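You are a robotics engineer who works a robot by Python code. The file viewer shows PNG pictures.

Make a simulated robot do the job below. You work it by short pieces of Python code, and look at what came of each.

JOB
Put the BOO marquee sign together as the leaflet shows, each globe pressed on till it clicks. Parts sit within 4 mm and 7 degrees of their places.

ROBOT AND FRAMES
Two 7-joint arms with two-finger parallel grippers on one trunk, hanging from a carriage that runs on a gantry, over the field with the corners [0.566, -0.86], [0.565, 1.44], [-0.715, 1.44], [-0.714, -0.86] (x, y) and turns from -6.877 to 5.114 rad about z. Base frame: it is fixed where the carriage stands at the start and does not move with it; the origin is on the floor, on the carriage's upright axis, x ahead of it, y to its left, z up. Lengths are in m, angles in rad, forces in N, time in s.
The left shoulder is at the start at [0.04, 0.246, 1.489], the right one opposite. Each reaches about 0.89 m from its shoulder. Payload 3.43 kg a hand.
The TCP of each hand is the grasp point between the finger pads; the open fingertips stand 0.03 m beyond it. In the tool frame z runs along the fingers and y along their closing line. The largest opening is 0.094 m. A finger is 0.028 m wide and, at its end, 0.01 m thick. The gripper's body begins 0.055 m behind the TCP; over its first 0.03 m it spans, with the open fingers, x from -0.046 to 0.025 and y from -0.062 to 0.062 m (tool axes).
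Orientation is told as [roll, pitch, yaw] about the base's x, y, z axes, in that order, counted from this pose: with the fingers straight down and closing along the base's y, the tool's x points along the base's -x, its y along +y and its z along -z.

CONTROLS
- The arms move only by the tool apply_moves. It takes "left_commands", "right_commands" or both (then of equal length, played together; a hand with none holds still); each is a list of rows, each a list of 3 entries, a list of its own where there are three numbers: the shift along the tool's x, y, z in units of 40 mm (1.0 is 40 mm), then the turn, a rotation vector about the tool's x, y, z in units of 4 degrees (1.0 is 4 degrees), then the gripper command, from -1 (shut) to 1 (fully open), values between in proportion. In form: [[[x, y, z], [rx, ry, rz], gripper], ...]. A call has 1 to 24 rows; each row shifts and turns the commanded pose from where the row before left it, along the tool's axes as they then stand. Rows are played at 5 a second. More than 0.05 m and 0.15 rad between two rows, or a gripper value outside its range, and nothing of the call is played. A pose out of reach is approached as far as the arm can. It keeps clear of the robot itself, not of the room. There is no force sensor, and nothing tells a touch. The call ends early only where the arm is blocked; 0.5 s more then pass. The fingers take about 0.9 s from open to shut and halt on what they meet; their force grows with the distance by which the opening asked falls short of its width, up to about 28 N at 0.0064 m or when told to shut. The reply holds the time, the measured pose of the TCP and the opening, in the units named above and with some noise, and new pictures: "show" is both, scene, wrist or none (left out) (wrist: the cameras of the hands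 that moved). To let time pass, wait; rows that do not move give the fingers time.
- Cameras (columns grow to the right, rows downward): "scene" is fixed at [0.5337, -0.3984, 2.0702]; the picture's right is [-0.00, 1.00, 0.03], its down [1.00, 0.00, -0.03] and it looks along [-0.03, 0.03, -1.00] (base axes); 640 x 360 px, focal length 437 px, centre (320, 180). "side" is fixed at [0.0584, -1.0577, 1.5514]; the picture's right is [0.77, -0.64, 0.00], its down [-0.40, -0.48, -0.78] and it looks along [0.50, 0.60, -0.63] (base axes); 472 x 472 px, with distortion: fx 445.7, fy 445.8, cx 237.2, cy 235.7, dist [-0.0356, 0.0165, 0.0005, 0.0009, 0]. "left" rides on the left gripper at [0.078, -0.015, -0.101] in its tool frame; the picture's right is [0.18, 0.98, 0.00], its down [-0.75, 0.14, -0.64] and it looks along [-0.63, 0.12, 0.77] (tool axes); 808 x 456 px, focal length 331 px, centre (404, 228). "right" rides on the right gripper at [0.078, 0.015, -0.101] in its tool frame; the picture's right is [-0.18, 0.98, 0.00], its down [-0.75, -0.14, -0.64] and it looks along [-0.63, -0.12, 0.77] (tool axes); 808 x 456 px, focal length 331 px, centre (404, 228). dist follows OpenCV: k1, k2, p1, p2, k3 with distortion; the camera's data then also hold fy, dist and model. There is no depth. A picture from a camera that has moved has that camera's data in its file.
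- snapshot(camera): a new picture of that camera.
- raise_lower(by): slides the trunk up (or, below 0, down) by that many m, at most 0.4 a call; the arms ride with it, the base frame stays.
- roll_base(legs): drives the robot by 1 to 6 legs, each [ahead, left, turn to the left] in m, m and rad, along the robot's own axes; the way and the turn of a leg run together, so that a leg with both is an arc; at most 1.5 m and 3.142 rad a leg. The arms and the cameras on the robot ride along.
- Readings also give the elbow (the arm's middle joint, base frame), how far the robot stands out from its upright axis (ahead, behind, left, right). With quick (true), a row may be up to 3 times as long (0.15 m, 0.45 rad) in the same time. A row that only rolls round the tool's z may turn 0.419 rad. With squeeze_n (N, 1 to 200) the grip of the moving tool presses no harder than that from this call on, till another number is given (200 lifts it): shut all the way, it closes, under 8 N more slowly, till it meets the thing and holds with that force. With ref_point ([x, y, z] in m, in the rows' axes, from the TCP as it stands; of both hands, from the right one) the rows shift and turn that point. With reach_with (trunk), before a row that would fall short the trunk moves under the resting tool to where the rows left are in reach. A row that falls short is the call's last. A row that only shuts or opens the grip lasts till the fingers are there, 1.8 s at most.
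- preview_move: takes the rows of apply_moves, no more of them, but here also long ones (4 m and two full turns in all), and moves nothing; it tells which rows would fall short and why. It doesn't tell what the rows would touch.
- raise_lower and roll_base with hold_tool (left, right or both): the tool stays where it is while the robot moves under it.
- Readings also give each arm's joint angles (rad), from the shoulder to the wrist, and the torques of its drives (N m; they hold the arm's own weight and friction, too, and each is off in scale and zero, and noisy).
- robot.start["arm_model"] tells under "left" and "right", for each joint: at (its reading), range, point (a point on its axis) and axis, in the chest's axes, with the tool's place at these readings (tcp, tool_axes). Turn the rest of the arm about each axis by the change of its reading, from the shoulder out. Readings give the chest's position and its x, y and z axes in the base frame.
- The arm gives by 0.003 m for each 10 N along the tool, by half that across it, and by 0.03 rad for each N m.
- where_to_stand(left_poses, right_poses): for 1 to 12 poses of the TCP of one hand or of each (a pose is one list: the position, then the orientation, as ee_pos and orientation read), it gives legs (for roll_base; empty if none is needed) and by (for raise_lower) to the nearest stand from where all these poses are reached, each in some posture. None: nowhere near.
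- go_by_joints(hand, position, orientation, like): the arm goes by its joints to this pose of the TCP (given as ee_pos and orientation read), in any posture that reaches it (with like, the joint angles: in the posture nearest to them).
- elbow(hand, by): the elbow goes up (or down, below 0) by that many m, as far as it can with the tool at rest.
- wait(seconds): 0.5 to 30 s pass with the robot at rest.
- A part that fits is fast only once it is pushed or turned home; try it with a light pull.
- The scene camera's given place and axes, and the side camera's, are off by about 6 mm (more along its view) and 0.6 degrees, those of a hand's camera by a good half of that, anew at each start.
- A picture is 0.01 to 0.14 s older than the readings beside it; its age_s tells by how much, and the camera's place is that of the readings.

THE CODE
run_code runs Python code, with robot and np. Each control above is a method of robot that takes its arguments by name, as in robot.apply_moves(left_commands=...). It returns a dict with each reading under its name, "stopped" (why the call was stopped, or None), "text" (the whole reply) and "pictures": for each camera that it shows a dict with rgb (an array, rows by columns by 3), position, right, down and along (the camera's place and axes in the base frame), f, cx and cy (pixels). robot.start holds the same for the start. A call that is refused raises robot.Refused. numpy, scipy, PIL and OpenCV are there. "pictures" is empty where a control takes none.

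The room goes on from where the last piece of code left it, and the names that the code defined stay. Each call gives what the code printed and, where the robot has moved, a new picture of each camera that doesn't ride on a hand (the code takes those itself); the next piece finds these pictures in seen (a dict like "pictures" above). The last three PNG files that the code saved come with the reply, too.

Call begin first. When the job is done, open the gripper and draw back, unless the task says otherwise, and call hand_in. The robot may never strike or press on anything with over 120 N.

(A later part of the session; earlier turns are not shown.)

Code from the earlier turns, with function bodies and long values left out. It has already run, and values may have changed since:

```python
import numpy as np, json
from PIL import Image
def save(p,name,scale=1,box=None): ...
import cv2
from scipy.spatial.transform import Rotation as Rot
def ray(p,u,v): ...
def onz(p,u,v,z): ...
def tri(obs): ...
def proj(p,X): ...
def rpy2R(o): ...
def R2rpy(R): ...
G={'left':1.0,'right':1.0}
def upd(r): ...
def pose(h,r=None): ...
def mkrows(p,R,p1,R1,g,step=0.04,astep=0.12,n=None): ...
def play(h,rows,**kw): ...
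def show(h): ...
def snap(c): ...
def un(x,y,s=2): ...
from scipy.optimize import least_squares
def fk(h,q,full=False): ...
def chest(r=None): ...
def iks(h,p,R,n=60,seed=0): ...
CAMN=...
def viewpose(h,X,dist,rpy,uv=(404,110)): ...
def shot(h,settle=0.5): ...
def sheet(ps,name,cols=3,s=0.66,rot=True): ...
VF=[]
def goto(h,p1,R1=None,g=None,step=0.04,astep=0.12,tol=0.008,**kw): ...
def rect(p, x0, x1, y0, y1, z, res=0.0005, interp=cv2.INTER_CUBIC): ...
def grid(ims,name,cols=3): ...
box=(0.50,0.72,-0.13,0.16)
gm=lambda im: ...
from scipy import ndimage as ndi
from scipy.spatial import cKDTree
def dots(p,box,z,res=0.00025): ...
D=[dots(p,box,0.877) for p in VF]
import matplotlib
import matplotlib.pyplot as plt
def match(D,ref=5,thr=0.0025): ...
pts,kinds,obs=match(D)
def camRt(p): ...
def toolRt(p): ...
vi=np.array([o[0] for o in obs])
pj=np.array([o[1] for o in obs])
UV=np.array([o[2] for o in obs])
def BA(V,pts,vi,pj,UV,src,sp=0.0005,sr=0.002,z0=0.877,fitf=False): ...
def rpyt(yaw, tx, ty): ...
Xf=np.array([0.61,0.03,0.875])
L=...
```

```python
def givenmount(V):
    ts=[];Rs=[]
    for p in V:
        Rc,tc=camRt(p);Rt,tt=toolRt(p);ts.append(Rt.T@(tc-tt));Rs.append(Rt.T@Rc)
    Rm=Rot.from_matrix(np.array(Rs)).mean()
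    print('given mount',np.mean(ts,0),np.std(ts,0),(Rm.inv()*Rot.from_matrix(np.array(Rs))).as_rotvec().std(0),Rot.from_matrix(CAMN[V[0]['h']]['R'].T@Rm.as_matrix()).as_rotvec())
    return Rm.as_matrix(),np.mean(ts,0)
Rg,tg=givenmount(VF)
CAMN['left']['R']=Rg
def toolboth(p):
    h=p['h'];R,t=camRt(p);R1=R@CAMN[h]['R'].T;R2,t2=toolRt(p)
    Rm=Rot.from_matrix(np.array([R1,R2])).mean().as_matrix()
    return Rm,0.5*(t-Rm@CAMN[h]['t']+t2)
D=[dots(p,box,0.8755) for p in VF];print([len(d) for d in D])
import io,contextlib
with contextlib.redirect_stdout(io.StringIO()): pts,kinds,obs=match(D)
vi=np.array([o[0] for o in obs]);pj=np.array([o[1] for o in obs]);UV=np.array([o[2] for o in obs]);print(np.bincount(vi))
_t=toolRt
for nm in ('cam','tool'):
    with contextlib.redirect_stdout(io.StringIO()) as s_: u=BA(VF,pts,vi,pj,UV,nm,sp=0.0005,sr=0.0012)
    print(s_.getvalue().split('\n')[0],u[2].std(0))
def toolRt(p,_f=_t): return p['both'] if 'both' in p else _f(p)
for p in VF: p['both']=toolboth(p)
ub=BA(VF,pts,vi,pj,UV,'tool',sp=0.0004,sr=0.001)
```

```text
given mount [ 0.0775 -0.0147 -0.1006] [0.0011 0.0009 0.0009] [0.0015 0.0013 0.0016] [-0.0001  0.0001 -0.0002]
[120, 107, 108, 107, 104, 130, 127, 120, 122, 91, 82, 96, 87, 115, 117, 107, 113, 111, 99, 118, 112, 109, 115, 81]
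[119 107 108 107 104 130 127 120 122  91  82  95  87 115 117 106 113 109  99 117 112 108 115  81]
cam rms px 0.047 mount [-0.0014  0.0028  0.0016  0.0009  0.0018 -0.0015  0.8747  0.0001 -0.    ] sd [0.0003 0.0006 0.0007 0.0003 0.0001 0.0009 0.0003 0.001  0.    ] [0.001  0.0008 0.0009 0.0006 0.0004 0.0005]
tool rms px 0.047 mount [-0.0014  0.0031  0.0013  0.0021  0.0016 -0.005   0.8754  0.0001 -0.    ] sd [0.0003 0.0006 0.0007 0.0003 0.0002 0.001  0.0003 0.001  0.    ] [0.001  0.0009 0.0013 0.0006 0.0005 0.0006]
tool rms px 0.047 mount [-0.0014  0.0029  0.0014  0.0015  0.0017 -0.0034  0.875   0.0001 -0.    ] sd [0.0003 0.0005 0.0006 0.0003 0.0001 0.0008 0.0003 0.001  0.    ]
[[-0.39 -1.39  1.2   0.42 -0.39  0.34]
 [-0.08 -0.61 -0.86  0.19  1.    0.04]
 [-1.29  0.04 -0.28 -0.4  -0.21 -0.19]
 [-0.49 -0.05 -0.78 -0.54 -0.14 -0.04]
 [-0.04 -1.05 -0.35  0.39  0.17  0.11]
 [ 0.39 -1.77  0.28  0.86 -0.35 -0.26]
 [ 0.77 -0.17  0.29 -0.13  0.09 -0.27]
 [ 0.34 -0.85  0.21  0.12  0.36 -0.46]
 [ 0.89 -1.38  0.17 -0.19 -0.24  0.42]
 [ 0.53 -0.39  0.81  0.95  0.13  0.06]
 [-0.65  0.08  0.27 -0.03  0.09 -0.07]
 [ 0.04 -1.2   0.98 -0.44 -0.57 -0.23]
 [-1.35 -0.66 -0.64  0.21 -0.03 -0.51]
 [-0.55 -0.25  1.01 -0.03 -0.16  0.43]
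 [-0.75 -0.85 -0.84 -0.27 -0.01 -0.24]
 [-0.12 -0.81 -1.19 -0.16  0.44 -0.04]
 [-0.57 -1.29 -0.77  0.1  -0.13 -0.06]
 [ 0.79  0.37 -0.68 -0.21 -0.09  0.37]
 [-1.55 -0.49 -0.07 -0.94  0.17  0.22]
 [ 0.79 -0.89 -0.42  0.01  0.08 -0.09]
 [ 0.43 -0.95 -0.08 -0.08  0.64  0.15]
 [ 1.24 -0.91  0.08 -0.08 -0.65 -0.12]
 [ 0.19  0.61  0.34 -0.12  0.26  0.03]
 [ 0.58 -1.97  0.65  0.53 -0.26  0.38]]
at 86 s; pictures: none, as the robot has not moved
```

```python
CAL={'left':dict(R=ub[0],t=ub[1])}
def mkcam(Rc,tc,rgb=None): return dict(position=tc,right=Rc[:,0],down=Rc[:,1],along=Rc[:,2],f=331.2,cx=404.,cy=228.,rgb=rgb)
def toolcam(h,rgb=None): return mkcam(CAL[h]['R'],CAL[h]['t'],rgb)
def calcam(p):
    Rt,tt=toolboth(p);h=p['h'];return mkcam(Rt@CAL[h]['R'],tt+Rt@CAL[h]['t'],p['rgb'])
print(CAL)
tcm=toolcam('left')
im=np.median(np.array([p['rgb'] for p in VF]),0).astype(np.uint8)
def over(im,uvs,box,s,name=None,col=(255,0,0),gamma=1):
    c=im[box[1]:box[3],box[0]:box[2]]
    c=(255*(c/255.)**gamma).astype(np.uint8)
    c=cv2.resize(c,None,fx=s,fy=s,interpolation=cv2.INTER_CUBIC)
    for u,v in np.reshape(uvs,(-1,2)):
        cv2.circle(c,(int(round(((u-box[0]+0.5)*s-0.5)*16)),int(round(((v-box[1]+0.5)*s-0.5)*16))),28,col,-1,cv2.LINE_AA,4)
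    if name: Image.fromarray(c).save(name)
    return c
F=np.array([[x,y,0.03] for x in(-0.014,0.014) for y in (-0.047,0.047,-0.057,0.057)])
over(VF[4]['rgb'],proj(tcm,F),(230,100,580,260),4.5,'a.png',gamma=0.6)
for uv in [(598,574),(638,483),(1033,648),(1027,541)]:
    o,d=ray(tcm,807-(uv[0]-0.5)/2,455-(uv[1]-0.5)/2);print(o+d*(0.03-o[2])/d[2])
CF=[mkcam(ub[4][i],ub[5][i],VF[i]['rgb']) for i in range(len(VF))]
# mask of the gripper in the left picture
sd_=np.array([p['rgb'] for p in VF]).astype(np.float32);mx=np.percentile(sd_.mean(3),92,axis=0)
gmask=ndi.binary_dilation(ndi.binary_fill_holes(ndi.binary_opening(mx<135,iterations=2)),iterations=3)
lab,n=ndi.label(gmask);gmask=lab==lab[330,404];gmask[330:]=True
def mosaic(cams,box,z,res,mask=gmask,minn=1):
    st=[]
    for c in cams:
        im=rect(c,*box,z,res).astype(np.float32);cm=dict(c);cm['rgb']=(~mask).astype(np.uint8)*255
        m=rect(cm,*box,z,res,cv2.INTER_LINEAR)>250;im[~m]=np.nan;st.append(im)
    import warnings
    with warnings.catch_warnings():
        warnings.simplefilter('ignore');return np.nan_to_num(np.nanmedian(np.array(st),0)).astype(np.uint8)
boxF=(0.50,0.75,-0.13,0.25);MF=mosaic(CF,boxF,0.875,0.00025);Image.fromarray(MF).save('b.png')
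```

```text
{'left': {'R': array([[ 0.1849, -0.7529, -0.6316],
       [ 0.9828,  0.1397,  0.1212],
       [-0.003 , -0.6431,  0.7658]]), 't': array([ 0.0795, -0.0133, -0.1043])}}
[0.0128 0.0485 0.03  ]
[-0.0141  0.0486  0.03  ]
[ 0.0127 -0.0493  0.03  ]
[-0.0144 -0.0487  0.03  ]
at 86 s; pictures: a.png, b.png
```

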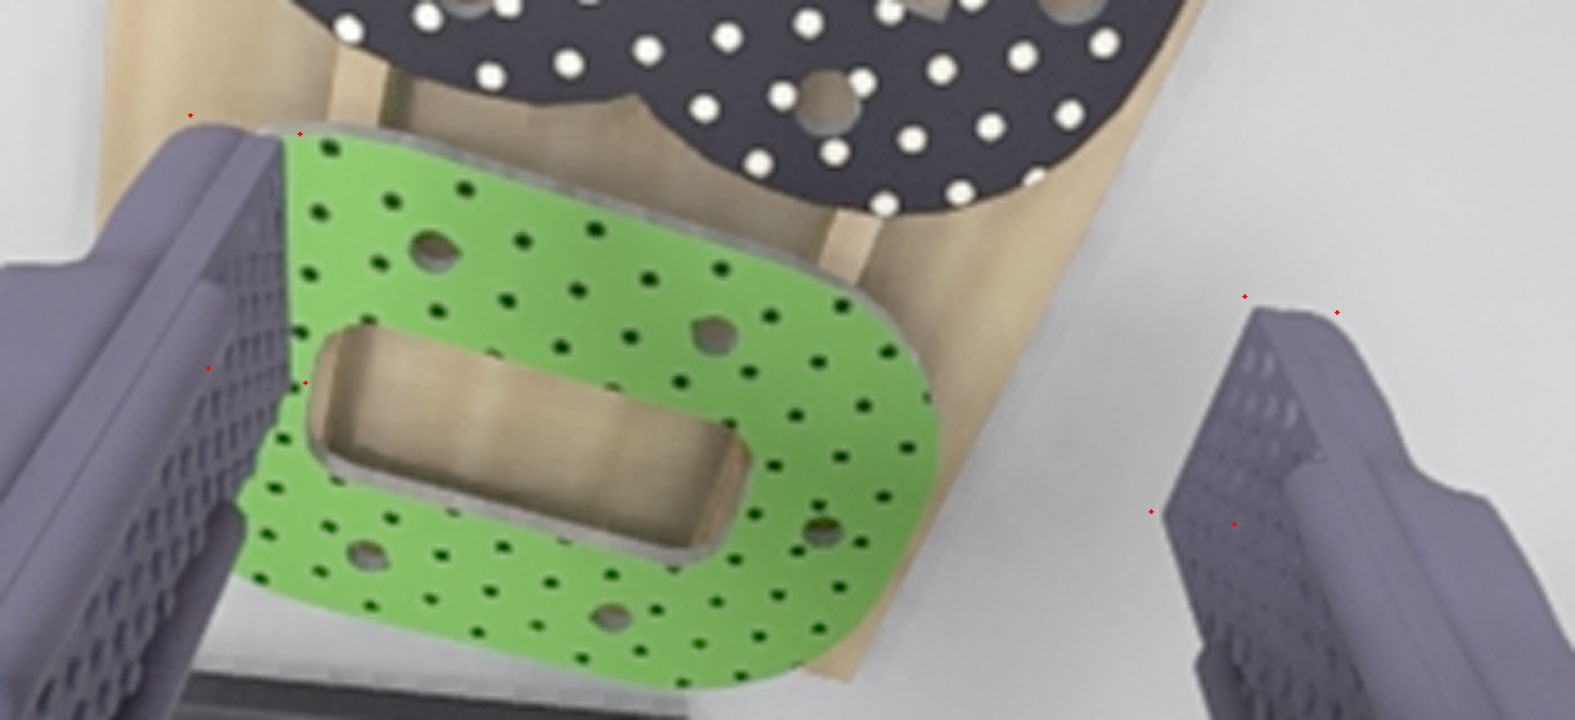

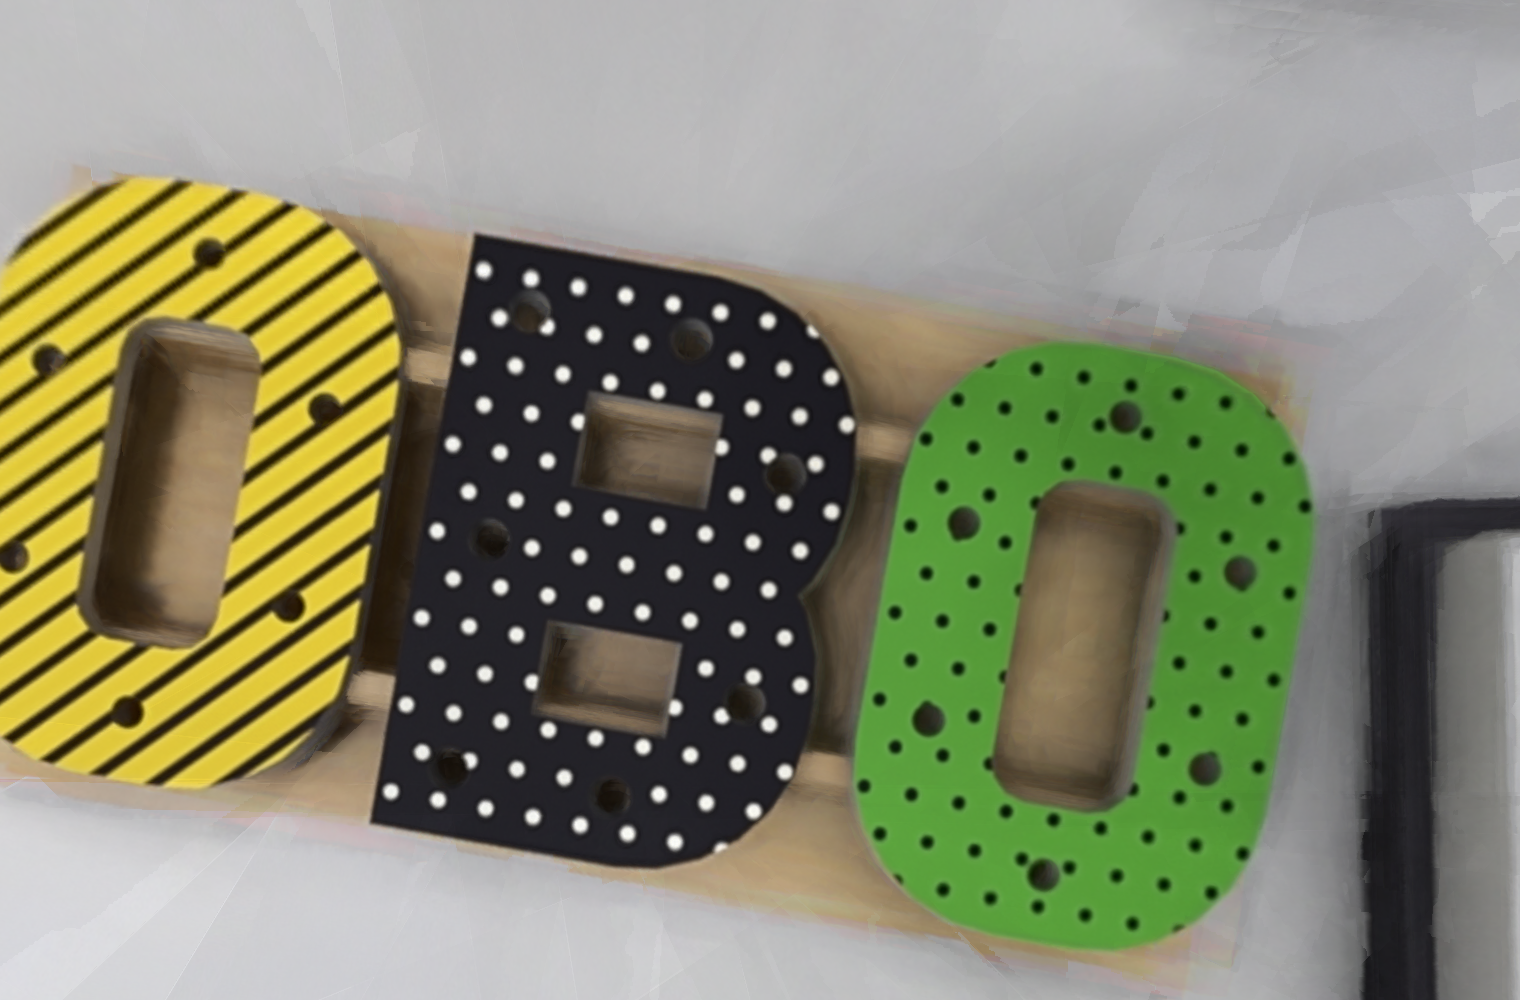

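```python
VS=[]
def tryview(h,X,dist,yaw,tx=0,ty=0,uv=(404,95),zmin=0.95):
    p1,R1=viewpose(h,np.array(X),dist,rpyt(yaw,tx,ty),uv=uv)
    pv=robot.preview_move(**{h+'_commands':mkrows(*pose(h),p1,R1,G[h],0.1,0.3)[:24]})['text']
    wr=p1-R1[:,2]*0.25
    if 'every row' not in pv or p1[2]<zmin or (wr[0]>0.72 and -0.6<wr[1]<0): print('skip',yaw,tx,ty,p1.round(3),wr.round(3),pv[:90]);return None
    if goto(h,p1,R1): return shot(h)
for X,dist,yaw,tx,ty in [((0.55,-0.2,0.88),0.24,-1.57,0,0.1),((0.55,-0.2,0.88),0.24,-2.4,0,0.1),((0.54,-0.22,0.88),0.24,-3.1,0,0.1),((0.54,-0.38,0.88),0.24,-3.1,0,0.1),((0.54,-0.4,0.88),0.24,-1.57,0,0.1),((0.54,-0.3,0.88),0.24,-1.57,0,-0.3),
   ((0.54,-0.3,0.88),0.24,-0.8,0,0.0),((0.54,-0.38,0.88),0.24,-0.3,0,0.1),((0.54,-0.3,0.88),0.24,-0.2,0,-0.4),((0.54,-0.22,0.88),0.24,-0.2,0,0.2),((0.54,-0.3,0.88),0.3,-0.2,0,0.2)]:
    v=tryview('left',X,dist,yaw,tx,ty)
    if v: VS.append(v)
print(len(VS));sheet(VS,'a.png',3,0.66)
```

```text
11
at 110 s; pictures: scene, side, a.png
```

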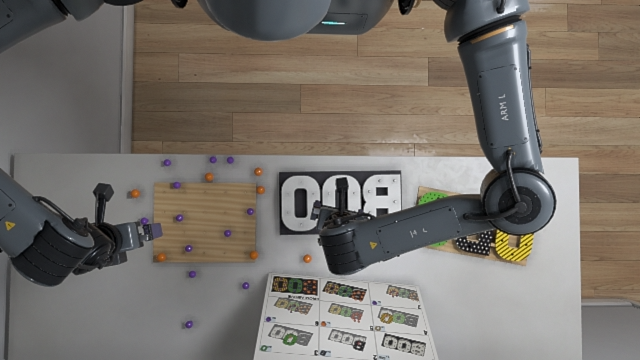

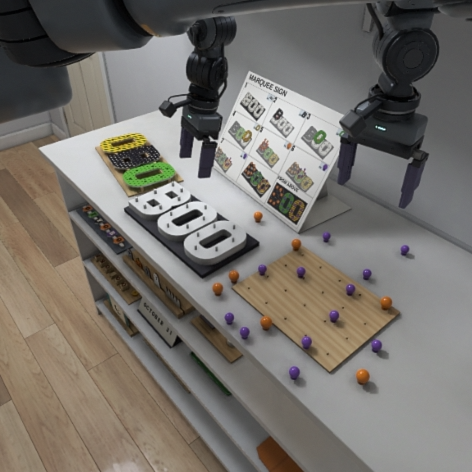

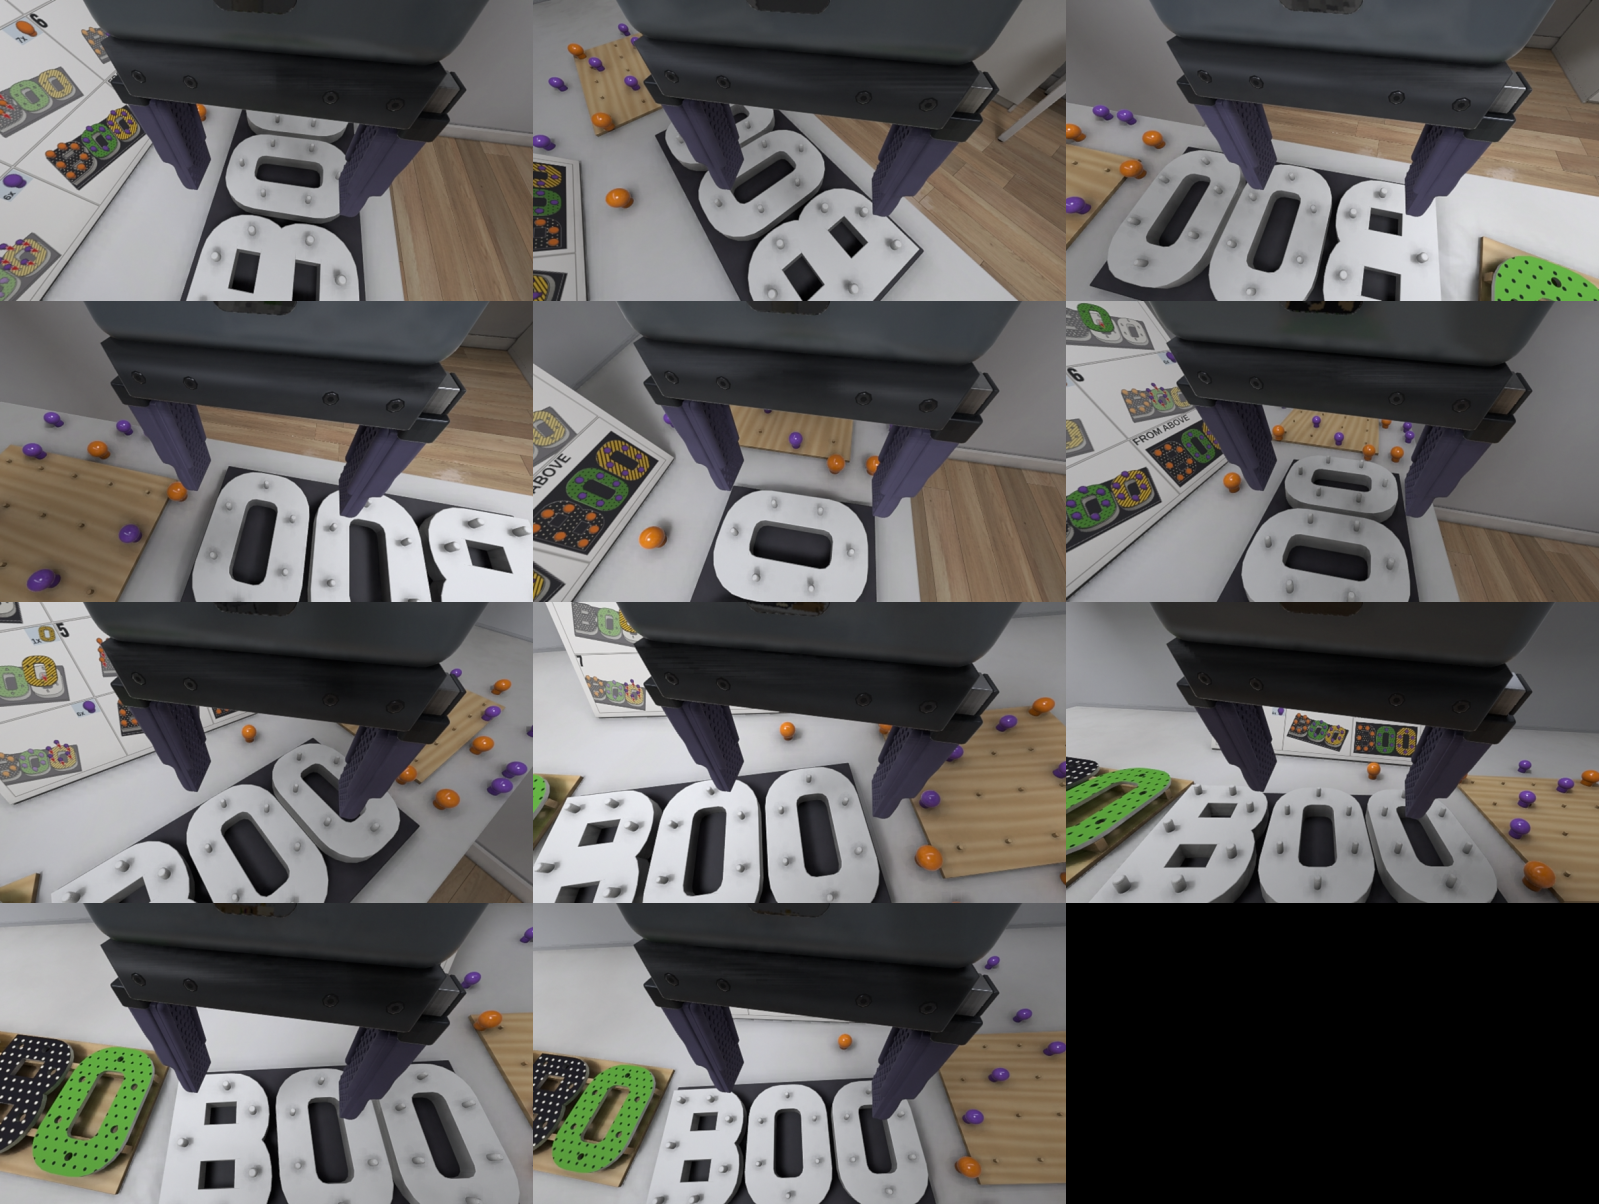

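```python
CS=[calcam(p) for p in VS]
boxS=(0.45,0.65,-0.49,-0.11)
def stack(cams,box,z,res,mask=gmask):
    st=[]
    for c in cams:
        im=rect(c,*box,z,res).astype(np.float32);cm=dict(c);cm['rgb']=(~mask).astype(np.uint8)*255
        m=rect(cm,*box,z,res,cv2.INTER_LINEAR)>250;im[~m]=np.nan;st.append(im)
    return np.array(st)
import warnings;warnings.simplefilter('ignore')
for z in np.arange(0.868,0.892,0.001):
    s=stack(CS,boxS,z,0.0005).mean(3);m=np.nanmean(s,0);gy,gx=np.gradient(m)
    print(round(z,3),round(float(np.nanmean(np.hypot(gx,gy)**2)),1),end='; ')
OPN=[]
for g in (0.4,-0.2,-0.8,-1,1):
    G['left']=g;play('left',[[[0,0,0],[0,0,0],g]]);OPN.append(shot('left'));print(OPN[-1]['r']['left_gripper_width'])
grid([over(o['rgb'],proj(tcm,np.array([[x,y*o['r']['left_gripper_width']/2,0.03] for x in(-0.014,0.014) for y in (-1,1)])),(270,100,540,230),3,gamma=0.6) for o in OPN],'b.png',2)
```

```text
0.868 25.5; 0.869 25.3; 0.87 25.4; 0.871 25.7; 0.872 26.3; 0.873 27.0; 0.874 27.7; 0.875 28.4; 0.876 29.4; 0.877 30.7; 0.878 32.5; 0.879 34.6; 0.88 36.7; 0.881 39.3; 0.882 42.6; 0.883 46.8; 0.884 51.4; 0.885 53.3; 0.886 50.1; 0.887 43.8; 0.888 37.7; 0.889 33.1; 0.89 29.5; 0.891 26.9; 0.892 24.7; 0.0661
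0.038
0.01
0.0
0.0942
at 117 s; pictures: scene, side, b.png
```

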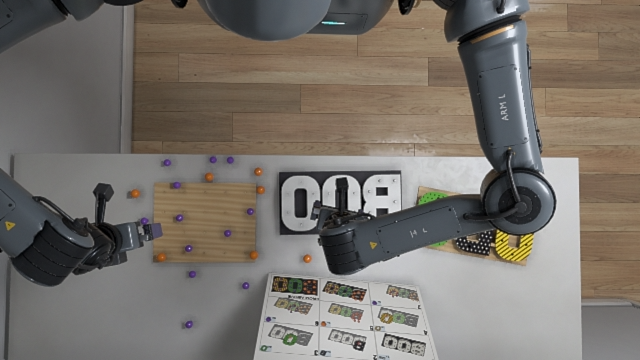

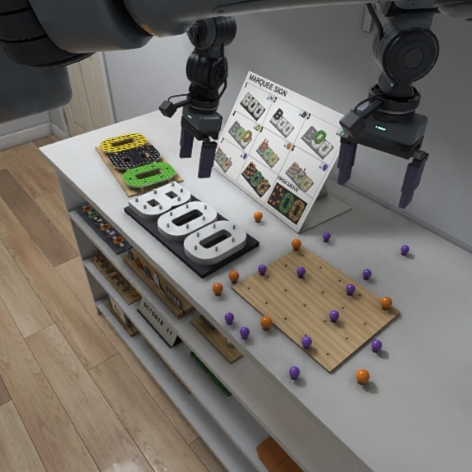

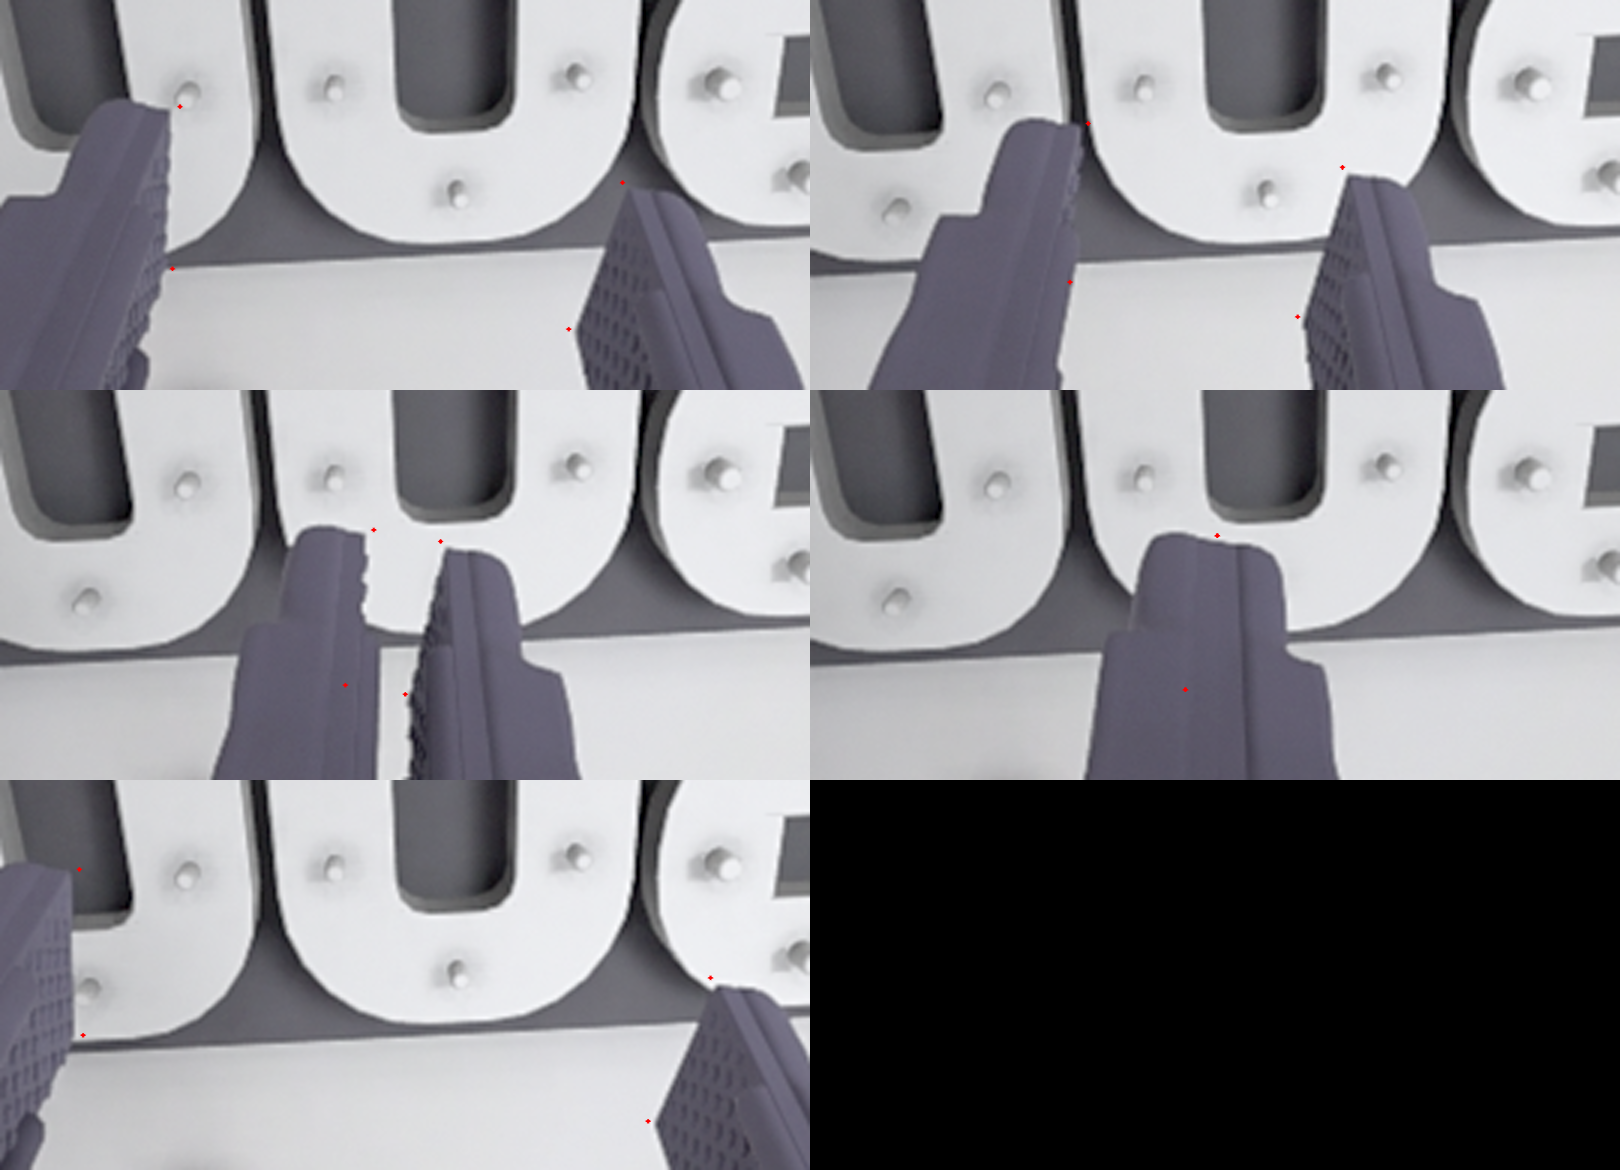

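```python
MS=mosaic(CS,boxS,0.8849,0.00025);Image.fromarray(MS).save('a.png')
ims=[]
for z in (0.893,0.895,0.897,0.899,0.901,0.903):
    s=stack(CS,(0.47,0.62,-0.37,-0.15),z,0.0004).mean(3)
    ref=np.nanpercentile(s,85,axis=(1,2))[:,None,None];m=np.nanmean(s/ref,0)
    ims.append(np.clip((np.nan_to_num(m)-0.7)/0.4*255,0,255).astype(np.uint8))
grid(ims,'b.png',3)
```

```text
at 117 s; pictures: a.png, b.png
```

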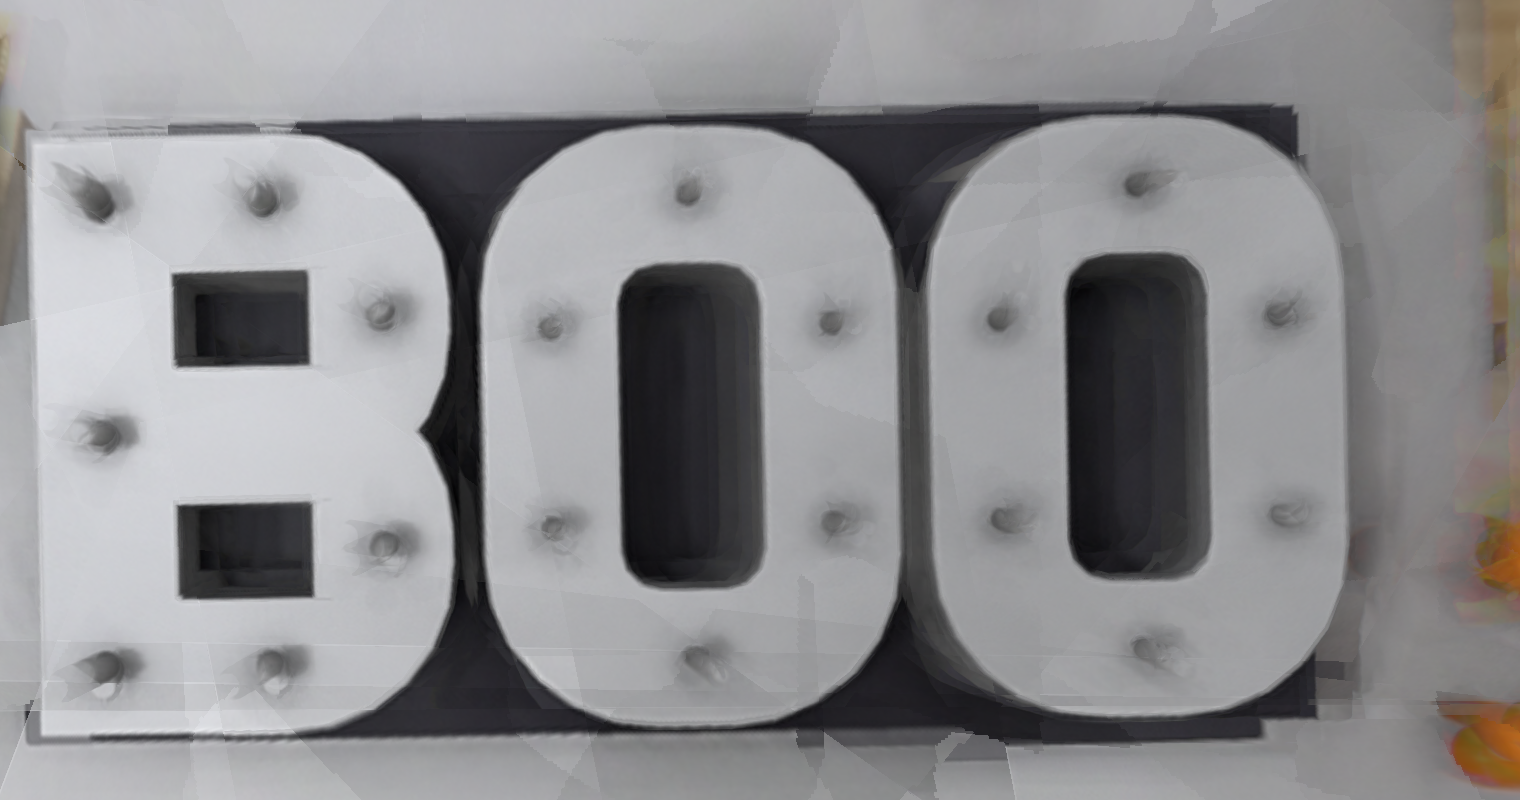

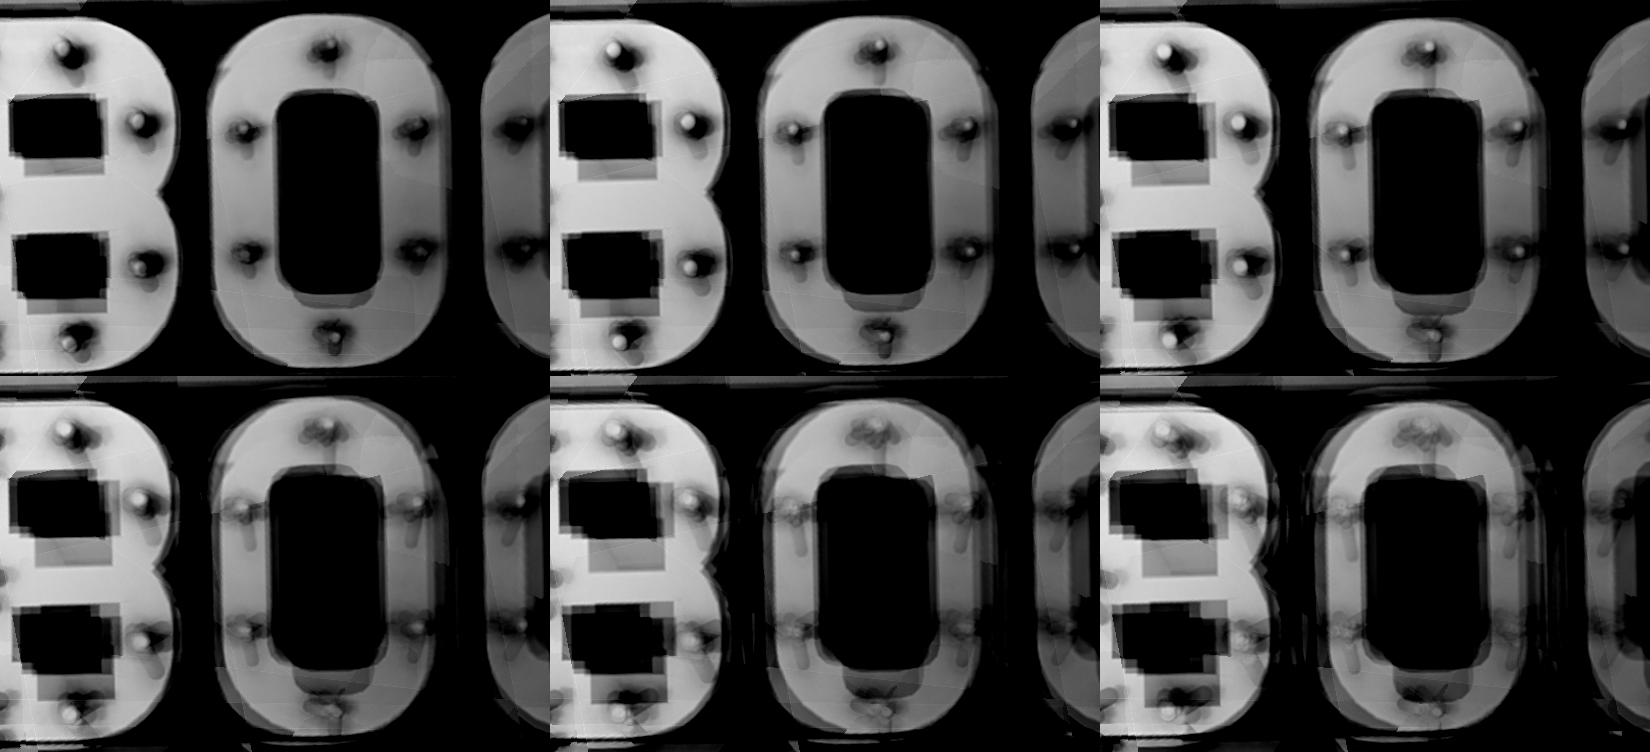

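```python
res=0.00025
def px2w(box,c,r,res=0.00025): return np.array([box[1]-r*res,box[3]-c*res])
pinpx={'B':[(97,203),(262,200),(381,314),(102,435),(385,546),(106,667),(272,664)],
 'G':[(688,192),(550,327),(831,322),(553,526),(835,522),(697,659)],
 'Y':[(1138,184),(1000,318),(1281,314),(1004,518),(1285,514),(1146,650)]}
holepx={'G':[(1125,416),(963,523),(1240,573),(928,719),(1205,769),(1043,875)],
 'B':[(530,311),(691,339),(785,473),(490,539),(745,703),(451,766),(612,796)],
 'Y':[(208,253),(47,360),(324,409),(12,556),(289,606),(127,712)]}
PIN0={k:np.array([px2w(boxS,*p) for p in v]) for k,v in pinpx.items()}
HOLE0={k:np.array([px2w(boxF,*p) for p in v]) for k,v in holepx.items()}
def patch(cams,xy,z,half=0.008,res=0.0001,mask=gmask):
    s=stack(cams,(xy[0]-half+res/2,xy[0]+half,xy[1]-half+res/2,xy[1]+half),z,res,mask).mean(3)
    s=s[~np.isnan(s).any(axis=(1,2))];return s/np.median(s,axis=(1,2))[:,None,None]
def ringfit(m,rad,res=0.0001,sign=1,rng=15):
    gy,gx=np.gradient(cv2.GaussianBlur(m,(0,0),2));c=(m.shape[0])/2;ang=np.arange(48)*np.pi/24;best=None
    for r in rad:
        r_=r/res;yy,xx=np.meshgrid(np.arange(-rng,rng+.1,0.5),np.arange(-rng,rng+.1,0.5),indexing='ij')
        Y=c+yy[...,None]+r_*np.sin(ang);X=c+xx[...,None]+r_*np.cos(ang)
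        g=-sign*(ndi.map_coordinates(gy,[Y,X],order=1)*np.sin(ang)+ndi.map_coordinates(gx,[Y,X],order=1)*np.cos(ang))
        sc_=(np.sign(g)*np.sqrt(np.abs(g))).mean(2);i=np.unravel_index(sc_.argmax(),sc_.shape)
        if best is None or sc_[i]>best[0]: best=(sc_[i],r,-yy[i]*res,-xx[i]*res)
    return best
PIN={};ims=[]
for k in 'BGY':
    o=[]
    for xy in PIN0[k]:
        bb=None
        for z in (0.895,0.896,0.897,0.898):
            m=patch(CS,xy,z).mean(0);b=ringfit(m,np.arange(0.0014,0.0036,0.0002))
            if bb is None or b[0]>bb[0][0]: bb=(b,z,m)
        b,z,m=bb;o.append(xy+b[2:]);print(k,z,np.round(b,4));ims.append(np.clip((m-0.7)/0.45*255,0,255).astype(np.uint8))
    PIN[k]=np.array(o)
grid(ims,'a.png',7)
HOLE={};ims=[]
for k in 'BGY':
    o=[]
    for xy in HOLE0[k]:
        s=stack(CF,(xy[0]-0.008+0.00005,xy[0]+0.008,xy[1]-0.008+0.00005,xy[1]+0.008),0.875,0.0001);s=s[~np.isnan(s).any(axis=(1,2,3))]
        if k=='B': m=np.minimum(s.mean(3),90).mean(0)/90;sg=1
        elif k=='G': m=(s[...,1]-s[...,0]).mean(0)/60;sg=-1
        else: m=(s[...,1]-s[...,2]).mean(0)/100;sg=-1
        b=ringfit(m.astype(np.float32),np.arange(0.0035,0.006,0.0001),sign=sg,rng=8);o.append(xy+b[2:]);print(k,len(s),np.round(b,4));ims.append(s.mean(0).astype(np.uint8))
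    HOLE[k]=np.array(o)
grid(ims,'b.png',7)
```

```text
B 0.897 [ 0.0785  0.0028 -0.0015 -0.0011]
B 0.896 [ 0.1078  0.0028 -0.0003 -0.    ]
B 0.896 [ 0.1232  0.0028 -0.0002 -0.    ]
B 0.896 [ 0.1199  0.0026 -0.0008 -0.0004]
B 0.895 [ 0.1209  0.003  -0.0005 -0.0001]
B 0.896 [ 0.1209  0.0028 -0.0002 -0.0002]
B 0.896 [ 0.1157  0.003  -0.0006  0.0001]
G 0.896 [ 0.1142  0.0018 -0.0003  0.0003]
G 0.896 [ 0.1081  0.0018 -0.0002  0.0002]
G 0.896 [0.098  0.0018 0.0001 0.0004]
G 0.896 [ 0.1026  0.0018 -0.0005 -0.    ]
G 0.897 [ 0.1106  0.002  -0.0002  0.0008]
G 0.895 [0.0886 0.0016 0.0008 0.    ]
Y 0.897 [ 0.0922  0.0018 -0.0002  0.0015]
Y 0.897 [ 0.1118  0.0016 -0.0002  0.0011]
Y 0.895 [0.1017 0.002  0.0004 0.0015]
Y 0.896 [0.1026 0.0018 0.     0.0012]
Y 0.896 [0.0974 0.0018 0.0004 0.0015]
Y 0.896 [0.1107 0.0018 0.0008 0.0012]
B 11 [ 0.0898  0.0054 -0.0002 -0.    ]
B 17 [ 0.1458  0.0055 -0.0002  0.    ]
B 24 [ 0.081   0.0055 -0.0004  0.0003]
B 11 [ 0.0865  0.0056 -0.0004  0.0004]
B 23 [0.0638 0.0056 0.     0.0007]
B 8 [ 0.0147  0.0059 -0.0007 -0.0008]
B 10 [ 0.0704  0.0058 -0.0005  0.0008]
G 19 [ 0.1939  0.0038 -0.0002 -0.    ]
G 24 [ 0.2128  0.004  -0.     -0.0001]
G 19 [0.1985 0.004  0.0002 0.    ]
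G 23 [ 0.22    0.004  -0.0002 -0.0001]
G 14 [0.1977 0.0039 0.0001 0.0001]
G 11 [ 0.2019  0.0039  0.     -0.    ]
Y 6 [ 0.2131  0.0039  0.     -0.    ]
Y 6 [ 0.1899  0.0038  0.     -0.0005]
Y 8 [ 0.2117  0.0041 -0.0002 -0.0002]
Y 9 [ 0.2083  0.004  -0.      0.    ]
Y 10 [0.223  0.004  0.0002 0.0004]
Y 9 [0.2261 0.0038 0.     0.0001]
at 117 s; pictures: a.png, b.png
```

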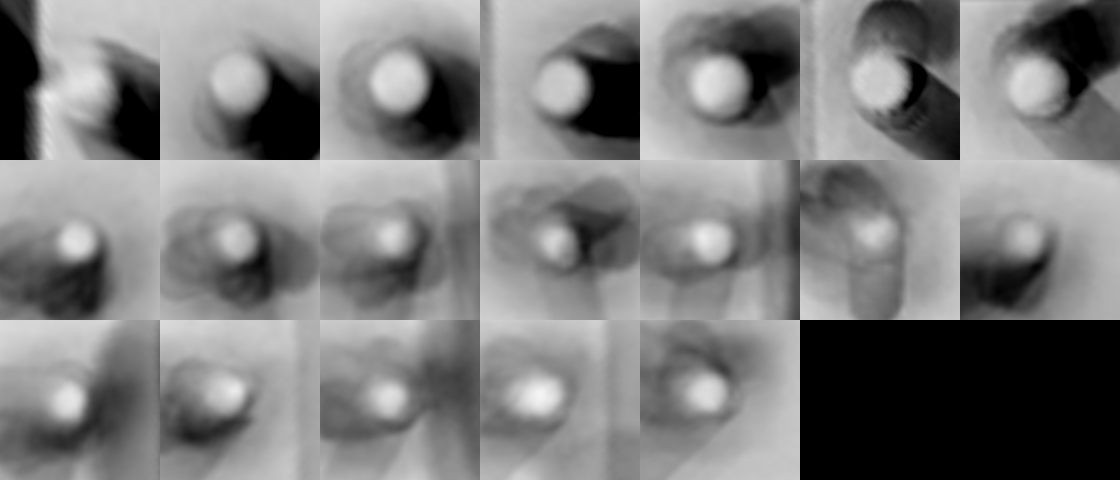

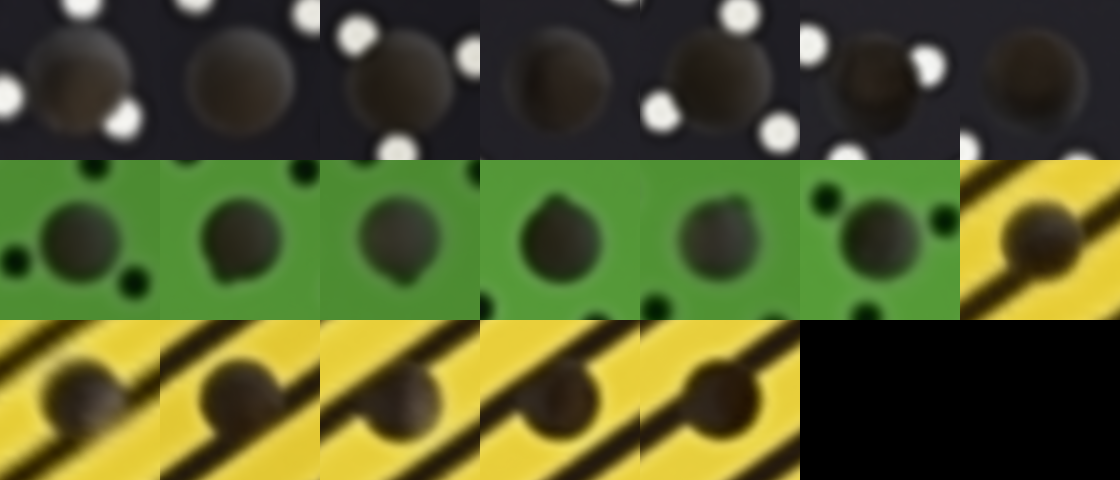

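```python
def fit2(A,B): # B ~ R A + t
    a=A-A.mean(0);b=B-B.mean(0);th=np.arctan2((a[:,0]*b[:,1]-a[:,1]*b[:,0]).sum(),(a*b).sum())
    R=np.array([[np.cos(th),-np.sin(th)],[np.sin(th),np.cos(th)]]);t=B.mean(0)-R@A.mean(0);return th,t,B-(A@R.T+t)
LO=np.array([[0.0582,0],[0.0249,0.0351],[0.0249,-0.0351],[-0.0249,0.0351],[-0.0249,-0.0351],[-0.0582,0]])
LB=np.array([[0.058,0.0351],[0.058,-0.0062],[0.029,-0.0351],[0,0.0351],[-0.029,-0.0351],[-0.058,0.0351],[-0.058,-0.0062]])
LOC={'B':LB,'G':LO,'Y':LO}
for nm,Dd in (('pins',PIN),('holes',HOLE),('holes0',HOLE0)):
    for k in 'BGY':
        th,t,e=fit2(LOC[k],Dd[k]);print(nm,k,round(th,4),t,(e*1000).round(1).tolist())
```

```text
pins B 0.0187 [ 0.5413 -0.1708] [[-0.9, -0.7], [0.3, 0.4], [0.3, 0.1], [-0.1, -0.2], [0.0, 0.1], [0.4, 0.1], [-0.0, 0.2]]
pins G 0.0199 [ 0.5438 -0.2828] [[-0.3, -0.1], [0.1, -0.1], [0.2, 0.1], [-0.2, -0.1], [-0.3, 0.4], [0.4, -0.2]]
pins Y 0.0205 [ 0.5461 -0.3943] [[-0.5, 0.1], [-0.1, -0.3], [0.2, 0.1], [0.0, -0.1], [-0.0, 0.1], [0.4, 0.1]]
holes B -0.173 [0.6089 0.0933] [[-0.0, -0.4], [0.2, 0.1], [0.0, 0.3], [-0.0, 0.0], [0.0, 0.7], [0.0, -1.4], [-0.2, 0.6]]
holes G -0.1764 [ 0.5885 -0.021 ] [[-0.0, -0.0], [0.0, -0.0], [0.1, -0.0], [-0.1, -0.0], [-0.0, 0.1], [0.1, 0.0]]
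holes Y -0.1783 [0.6294 0.208 ] [[0.2, 0.3], [-0.0, -0.4], [-0.0, -0.2], [-0.1, 0.1], [0.1, 0.2], [-0.0, 0.0]]
holes0 B -0.1733 [0.6092 0.0931] [[-0.1, -0.2], [-0.0, 0.3], [0.0, 0.2], [0.0, -0.2], [-0.3, 0.2], [0.4, -0.4], [0.0, 0.0]]
holes0 G -0.1774 [ 0.5885 -0.021 ] [[0.2, 0.0], [0.0, 0.1], [-0.1, -0.1], [0.0, 0.1], [-0.1, -0.1], [-0.0, -0.0]]
holes0 Y -0.1757 [0.6293 0.208 ] [[0.1, 0.1], [0.0, 0.0], [0.0, -0.1], [0.0, 0.0], [-0.2, -0.1], [-0.0, 0.0]]
at 117 s; pictures: none, as the robot has not moved
```

```python
def Tm(R,t): T=np.eye(4);T[:3,:3]=R;T[:3,3]=t;return T
def Tz(x,y,z,yaw): return Tm(Rot.from_euler('z',yaw).as_matrix(),[x,y,z])
inv=np.linalg.inv
def tp(T,P): return np.asarray(P)@T[:3,:3].T+T[:3,3]
def Tcam(c): return Tm(np.array([c['right'],c['down'],c['along']]).T,c['position'])
def camT(T,rgb=None): return mkcam(T[:3,:3],T[:3,3],rgb)
def TCAL(h): return Tm(CAL[h]['R'],CAL[h]['t'])
def dT(T): return np.r_[T[:3,3]*1000,Rot.from_matrix(T[:3,:3]).as_rotvec()*1000].round(2)
FACE={'B':Tz(0.6090,0.0932,0.875,-0.175),'G':Tz(0.5885,-0.0210,0.875,-0.177),'Y':Tz(0.6293,0.2080,0.875,-0.176)}
SEAT={'B':Tz(0.5415,-0.1708,0.885,0.020),'G':Tz(0.5438,-0.2828,0.885,0.020),'Y':Tz(0.5461,-0.3946,0.885,0.020)}
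def gripmask(h,w):
    m=np.zeros((456,808),np.uint8);c=toolcam(h)
    def bx(xs,ys,zs):
        P=np.array([[x,y,z] for x in xs for y in ys for z in zs]);uv=proj(c,P);cv2.fillConvexPoly(m,cv2.convexHull(np.round(uv).astype(np.int32)),1)
    for s in(-1,1):
        bx((-0.015,0.015),(s*(w/2),s*(w/2+0.012)),(-0.05,0.031));bx((-0.017,0.017),(s*(w/2-0.001),s*(w/2+0.019)),(-0.05,0.014));bx((-0.02,0.02),(s*(w/2),s*(w/2+0.022)),(-0.06,-0.03))
    bx((-0.04,0.02),(-0.068,0.068),(-0.075,-0.034));m[320:]=1
    return ndi.binary_dilation(m>0,iterations=2)
def feat(k,rgb):
    f=rgb.astype(np.float32)
    if k=='B': return f.min(2)
    if k=='G': return np.maximum(f[...,1]-np.maximum(f[...,0],f[...,2]),0)
    return np.maximum(f[...,1]-f[...,2]-0.5*np.abs(f[...,0]-f[...,1])-15,0)
TB=(-0.082,0.082,-0.06,0.06);TEMP={}
for k in 'BGY':
    cams=[camT(inv(FACE[k])@Tcam(c),c['rgb']) for c in CF]
    im=mosaic(cams,TB,0,0.0002);X,Y=np.meshgrid(np.arange(TB[1],TB[0],-0.0002),np.arange(TB[3],TB[2],-0.0002),indexing='ij')
    if k=='B':
        m=ndi.binary_opening(ndi.binary_closing(im.max(2)<60,iterations=12),iterations=4);lab,n=ndi.label(m);m=lab==lab[410,300];m=ndi.binary_erosion(m,iterations=10)
        m&=~((np.abs(np.abs(X)-0.029)<0.015)&(np.abs(Y)<0.02));m&=(np.abs(X)<0.072)&(np.abs(Y)<0.05)
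        for q in LB: m&=np.hypot(X-q[0],Y-q[1])>0.0068
    else:
        m=ndi.binary_closing(feat(k,im)>35,iterations=25);m&=np.abs(Y)<0.054;m=ndi.binary_dilation(m,iterations=8)
    f=cv2.GaussianBlur(feat(k,im),(0,0),1.5);sl=(slice(None,None,3),)*2;mm=m[sl]
    TEMP[k]=dict(im=im,m=m,P=np.c_[X[sl][mm],Y[sl][mm],np.zeros(mm.sum())],v=f[sl][mm]/np.percentile(f[m],97))
grid([np.where(TEMP[k]['m'][...,None],TEMP[k]['im'],(TEMP[k]['im']//3+np.array([100,0,100],np.uint8))) for k in 'BGY'],'a.png')
def track(p,items,T0,extra=None,sig=(3,1.5,0.7),dof=None,verbose=False):
    # T0: object frame -> camera frame. items: list of (key, T_face_in_object)
    bad=gripmask(p['h'],p['r'][p['h']+'_gripper_width'])
    if extra is not None: bad=bad|extra
    T=T0.copy();F={k:feat(k,p['rgb']) for k,_ in items}
    for s in sig:
        Is={}
        for k,_ in items:
            I=cv2.GaussianBlur(F[k],(0,0),s);gy,gx=np.gradient(I);Is[k]=(I,gx,gy)
        for it in range(12):
            H=np.zeros((6,6));b=np.zeros(6);N=0;E=0
            for k,Tk in items:
                t=TEMP[k];Po=tp(Tk,t['P']);Pc=tp(T,Po);z=Pc[:,2];u=404+331.2*Pc[:,0]/z;v=228+331.2*Pc[:,1]/z
                ok=(z>0.03)&(u>2)&(u<805)&(v>2)&(v<453);ok[ok]&=~bad[np.round(v[ok]).astype(int),np.round(u[ok]).astype(int)]
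                if ok.sum()<300: continue
                Pc,z,u,v,Pl,tv=Pc[ok],z[ok],u[ok],v[ok],t['P'][ok],t['v'][ok];Po=Po[ok]
                I,gx,gy=[ndi.map_coordinates(a,[v,u],order=1) for a in Is[k]]
                x,y=Pl[:,0]/0.07,Pl[:,1]/0.05;A=np.c_[tv[:,None]*np.c_[x*0+1,x,y,x*x,y*y,x*y],x*0+1,x,y]
                c=np.linalg.lstsq(A,I,rcond=None)[0];r=I-A@c;sc_=max(abs(c[0]),10);w=1/(1+(r/(0.25*sc_))**2)
                g=np.c_[gx*331.2/z,gy*331.2/z,-(gx*Pc[:,0]+gy*Pc[:,1])*331.2/z**2]@T[:3,:3]
                J=np.c_[g,np.cross(Po,g)]/sc_
                H+=J.T@(J*w[:,None]);b+=J.T@(w*r/sc_);N+=len(r);E+=((r/sc_)**2).sum()
            if N==0: return T0,9,0
            ix=list(range(6)) if dof is None else dof
            if s>2: ix=[i for i in ix if i in(0,1,5)]
            d=np.zeros(6);d[ix]=-np.linalg.solve(H[np.ix_(ix,ix)],b[ix])*1.3
            T=T@Tm(Rot.from_rotvec(d[3:]).as_matrix(),d[:3])
            if np.abs(d[:3]).max()<1e-5 and np.abs(d[3:]).max()<1e-4: break
    return T,round(float(np.sqrt(E/N)),3),N
for i in (0,1,2,7,13,15,20):
    for k in 'BGY':
        Tt=inv(Tcam(CF[i]))@FACE[k];T,e,N=track(VF[i],[(k,np.eye(4))],Tt@Tz(0.0015,-0.001,0.001,0.01));print(i,k,dT(inv(Tt)@T),e,N)
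c=VF[4]['rgb'].copy();c[gripmask('left',0.094)]//=2;Image.fromarray(c).save('b.png')
```

```text
0 B [-0.01 -0.    0.03 -0.56 -0.67 -0.46] 0.037 26722
0 G [ 0.08 -0.12 -0.39 -4.15 -0.7  -0.39] 0.035 23138
0 Y [-0.04 -0.    0.02 -2.71 -2.14 -2.  ] 0.049 30373
1 B [-0.    0.01 -0.01  0.53  0.36 -0.03] 0.024 24418
1 G [ 0.04 -0.09 -0.27 -3.63 -0.27  0.01] 0.033 18791
1 Y [-0.04  0.09 -0.12  1.37  0.08  0.47] 0.031 29786
2 B [-0.04 -0.01  0.1  -0.19  0.45 -0.21] 0.036 24766
2 G [ 0.07 -0.09 -0.19 -1.26  2.54 -0.56] 0.062 20994
2 Y [-0.24 -0.07  0.32  0.01  2.14  0.94] 0.042 29924
7 B [-0.05 -0.01 -0.06  1.74  1.05 -0.56] 0.031 23651
7 G [ 0.   -0.1  -0.17 -4.27  3.21  1.04] 0.046 23899
7 Y [-0.08 -0.07  0.11  5.87 -7.78  0.36] 0.038 19060
13 B [-0.    0.03  0.01 -0.2   0.08  0.01] 0.044 24676
13 G [ 0.   -0.11  0.15  0.78  7.49  1.77] 0.047 21064
13 Y [-0.02  0.1  -0.14 -6.7  -5.   -6.98] 0.093 33227
15 B [-0.01 -0.04  0.11 -0.98  0.09 -0.18] 0.03 26019
15 G [ 0.05 -0.07 -0.27  0.79 -3.13  0.13] 0.037 18202
15 Y [ 0.01 -0.15  0.13 -3.67 -3.88 -3.92] 0.058 19749
20 B [-0.   -0.01  0.05 -1.1   0.48 -0.13] 0.02 19894
20 G [-0.04 -0.06  0.05  3.25  2.51  0.32] 0.047 31209
20 Y [-0.04  0.22 -0.3   3.42  1.92  2.06] 0.025 16125
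at 117 s; pictures: a.png, b.png
```

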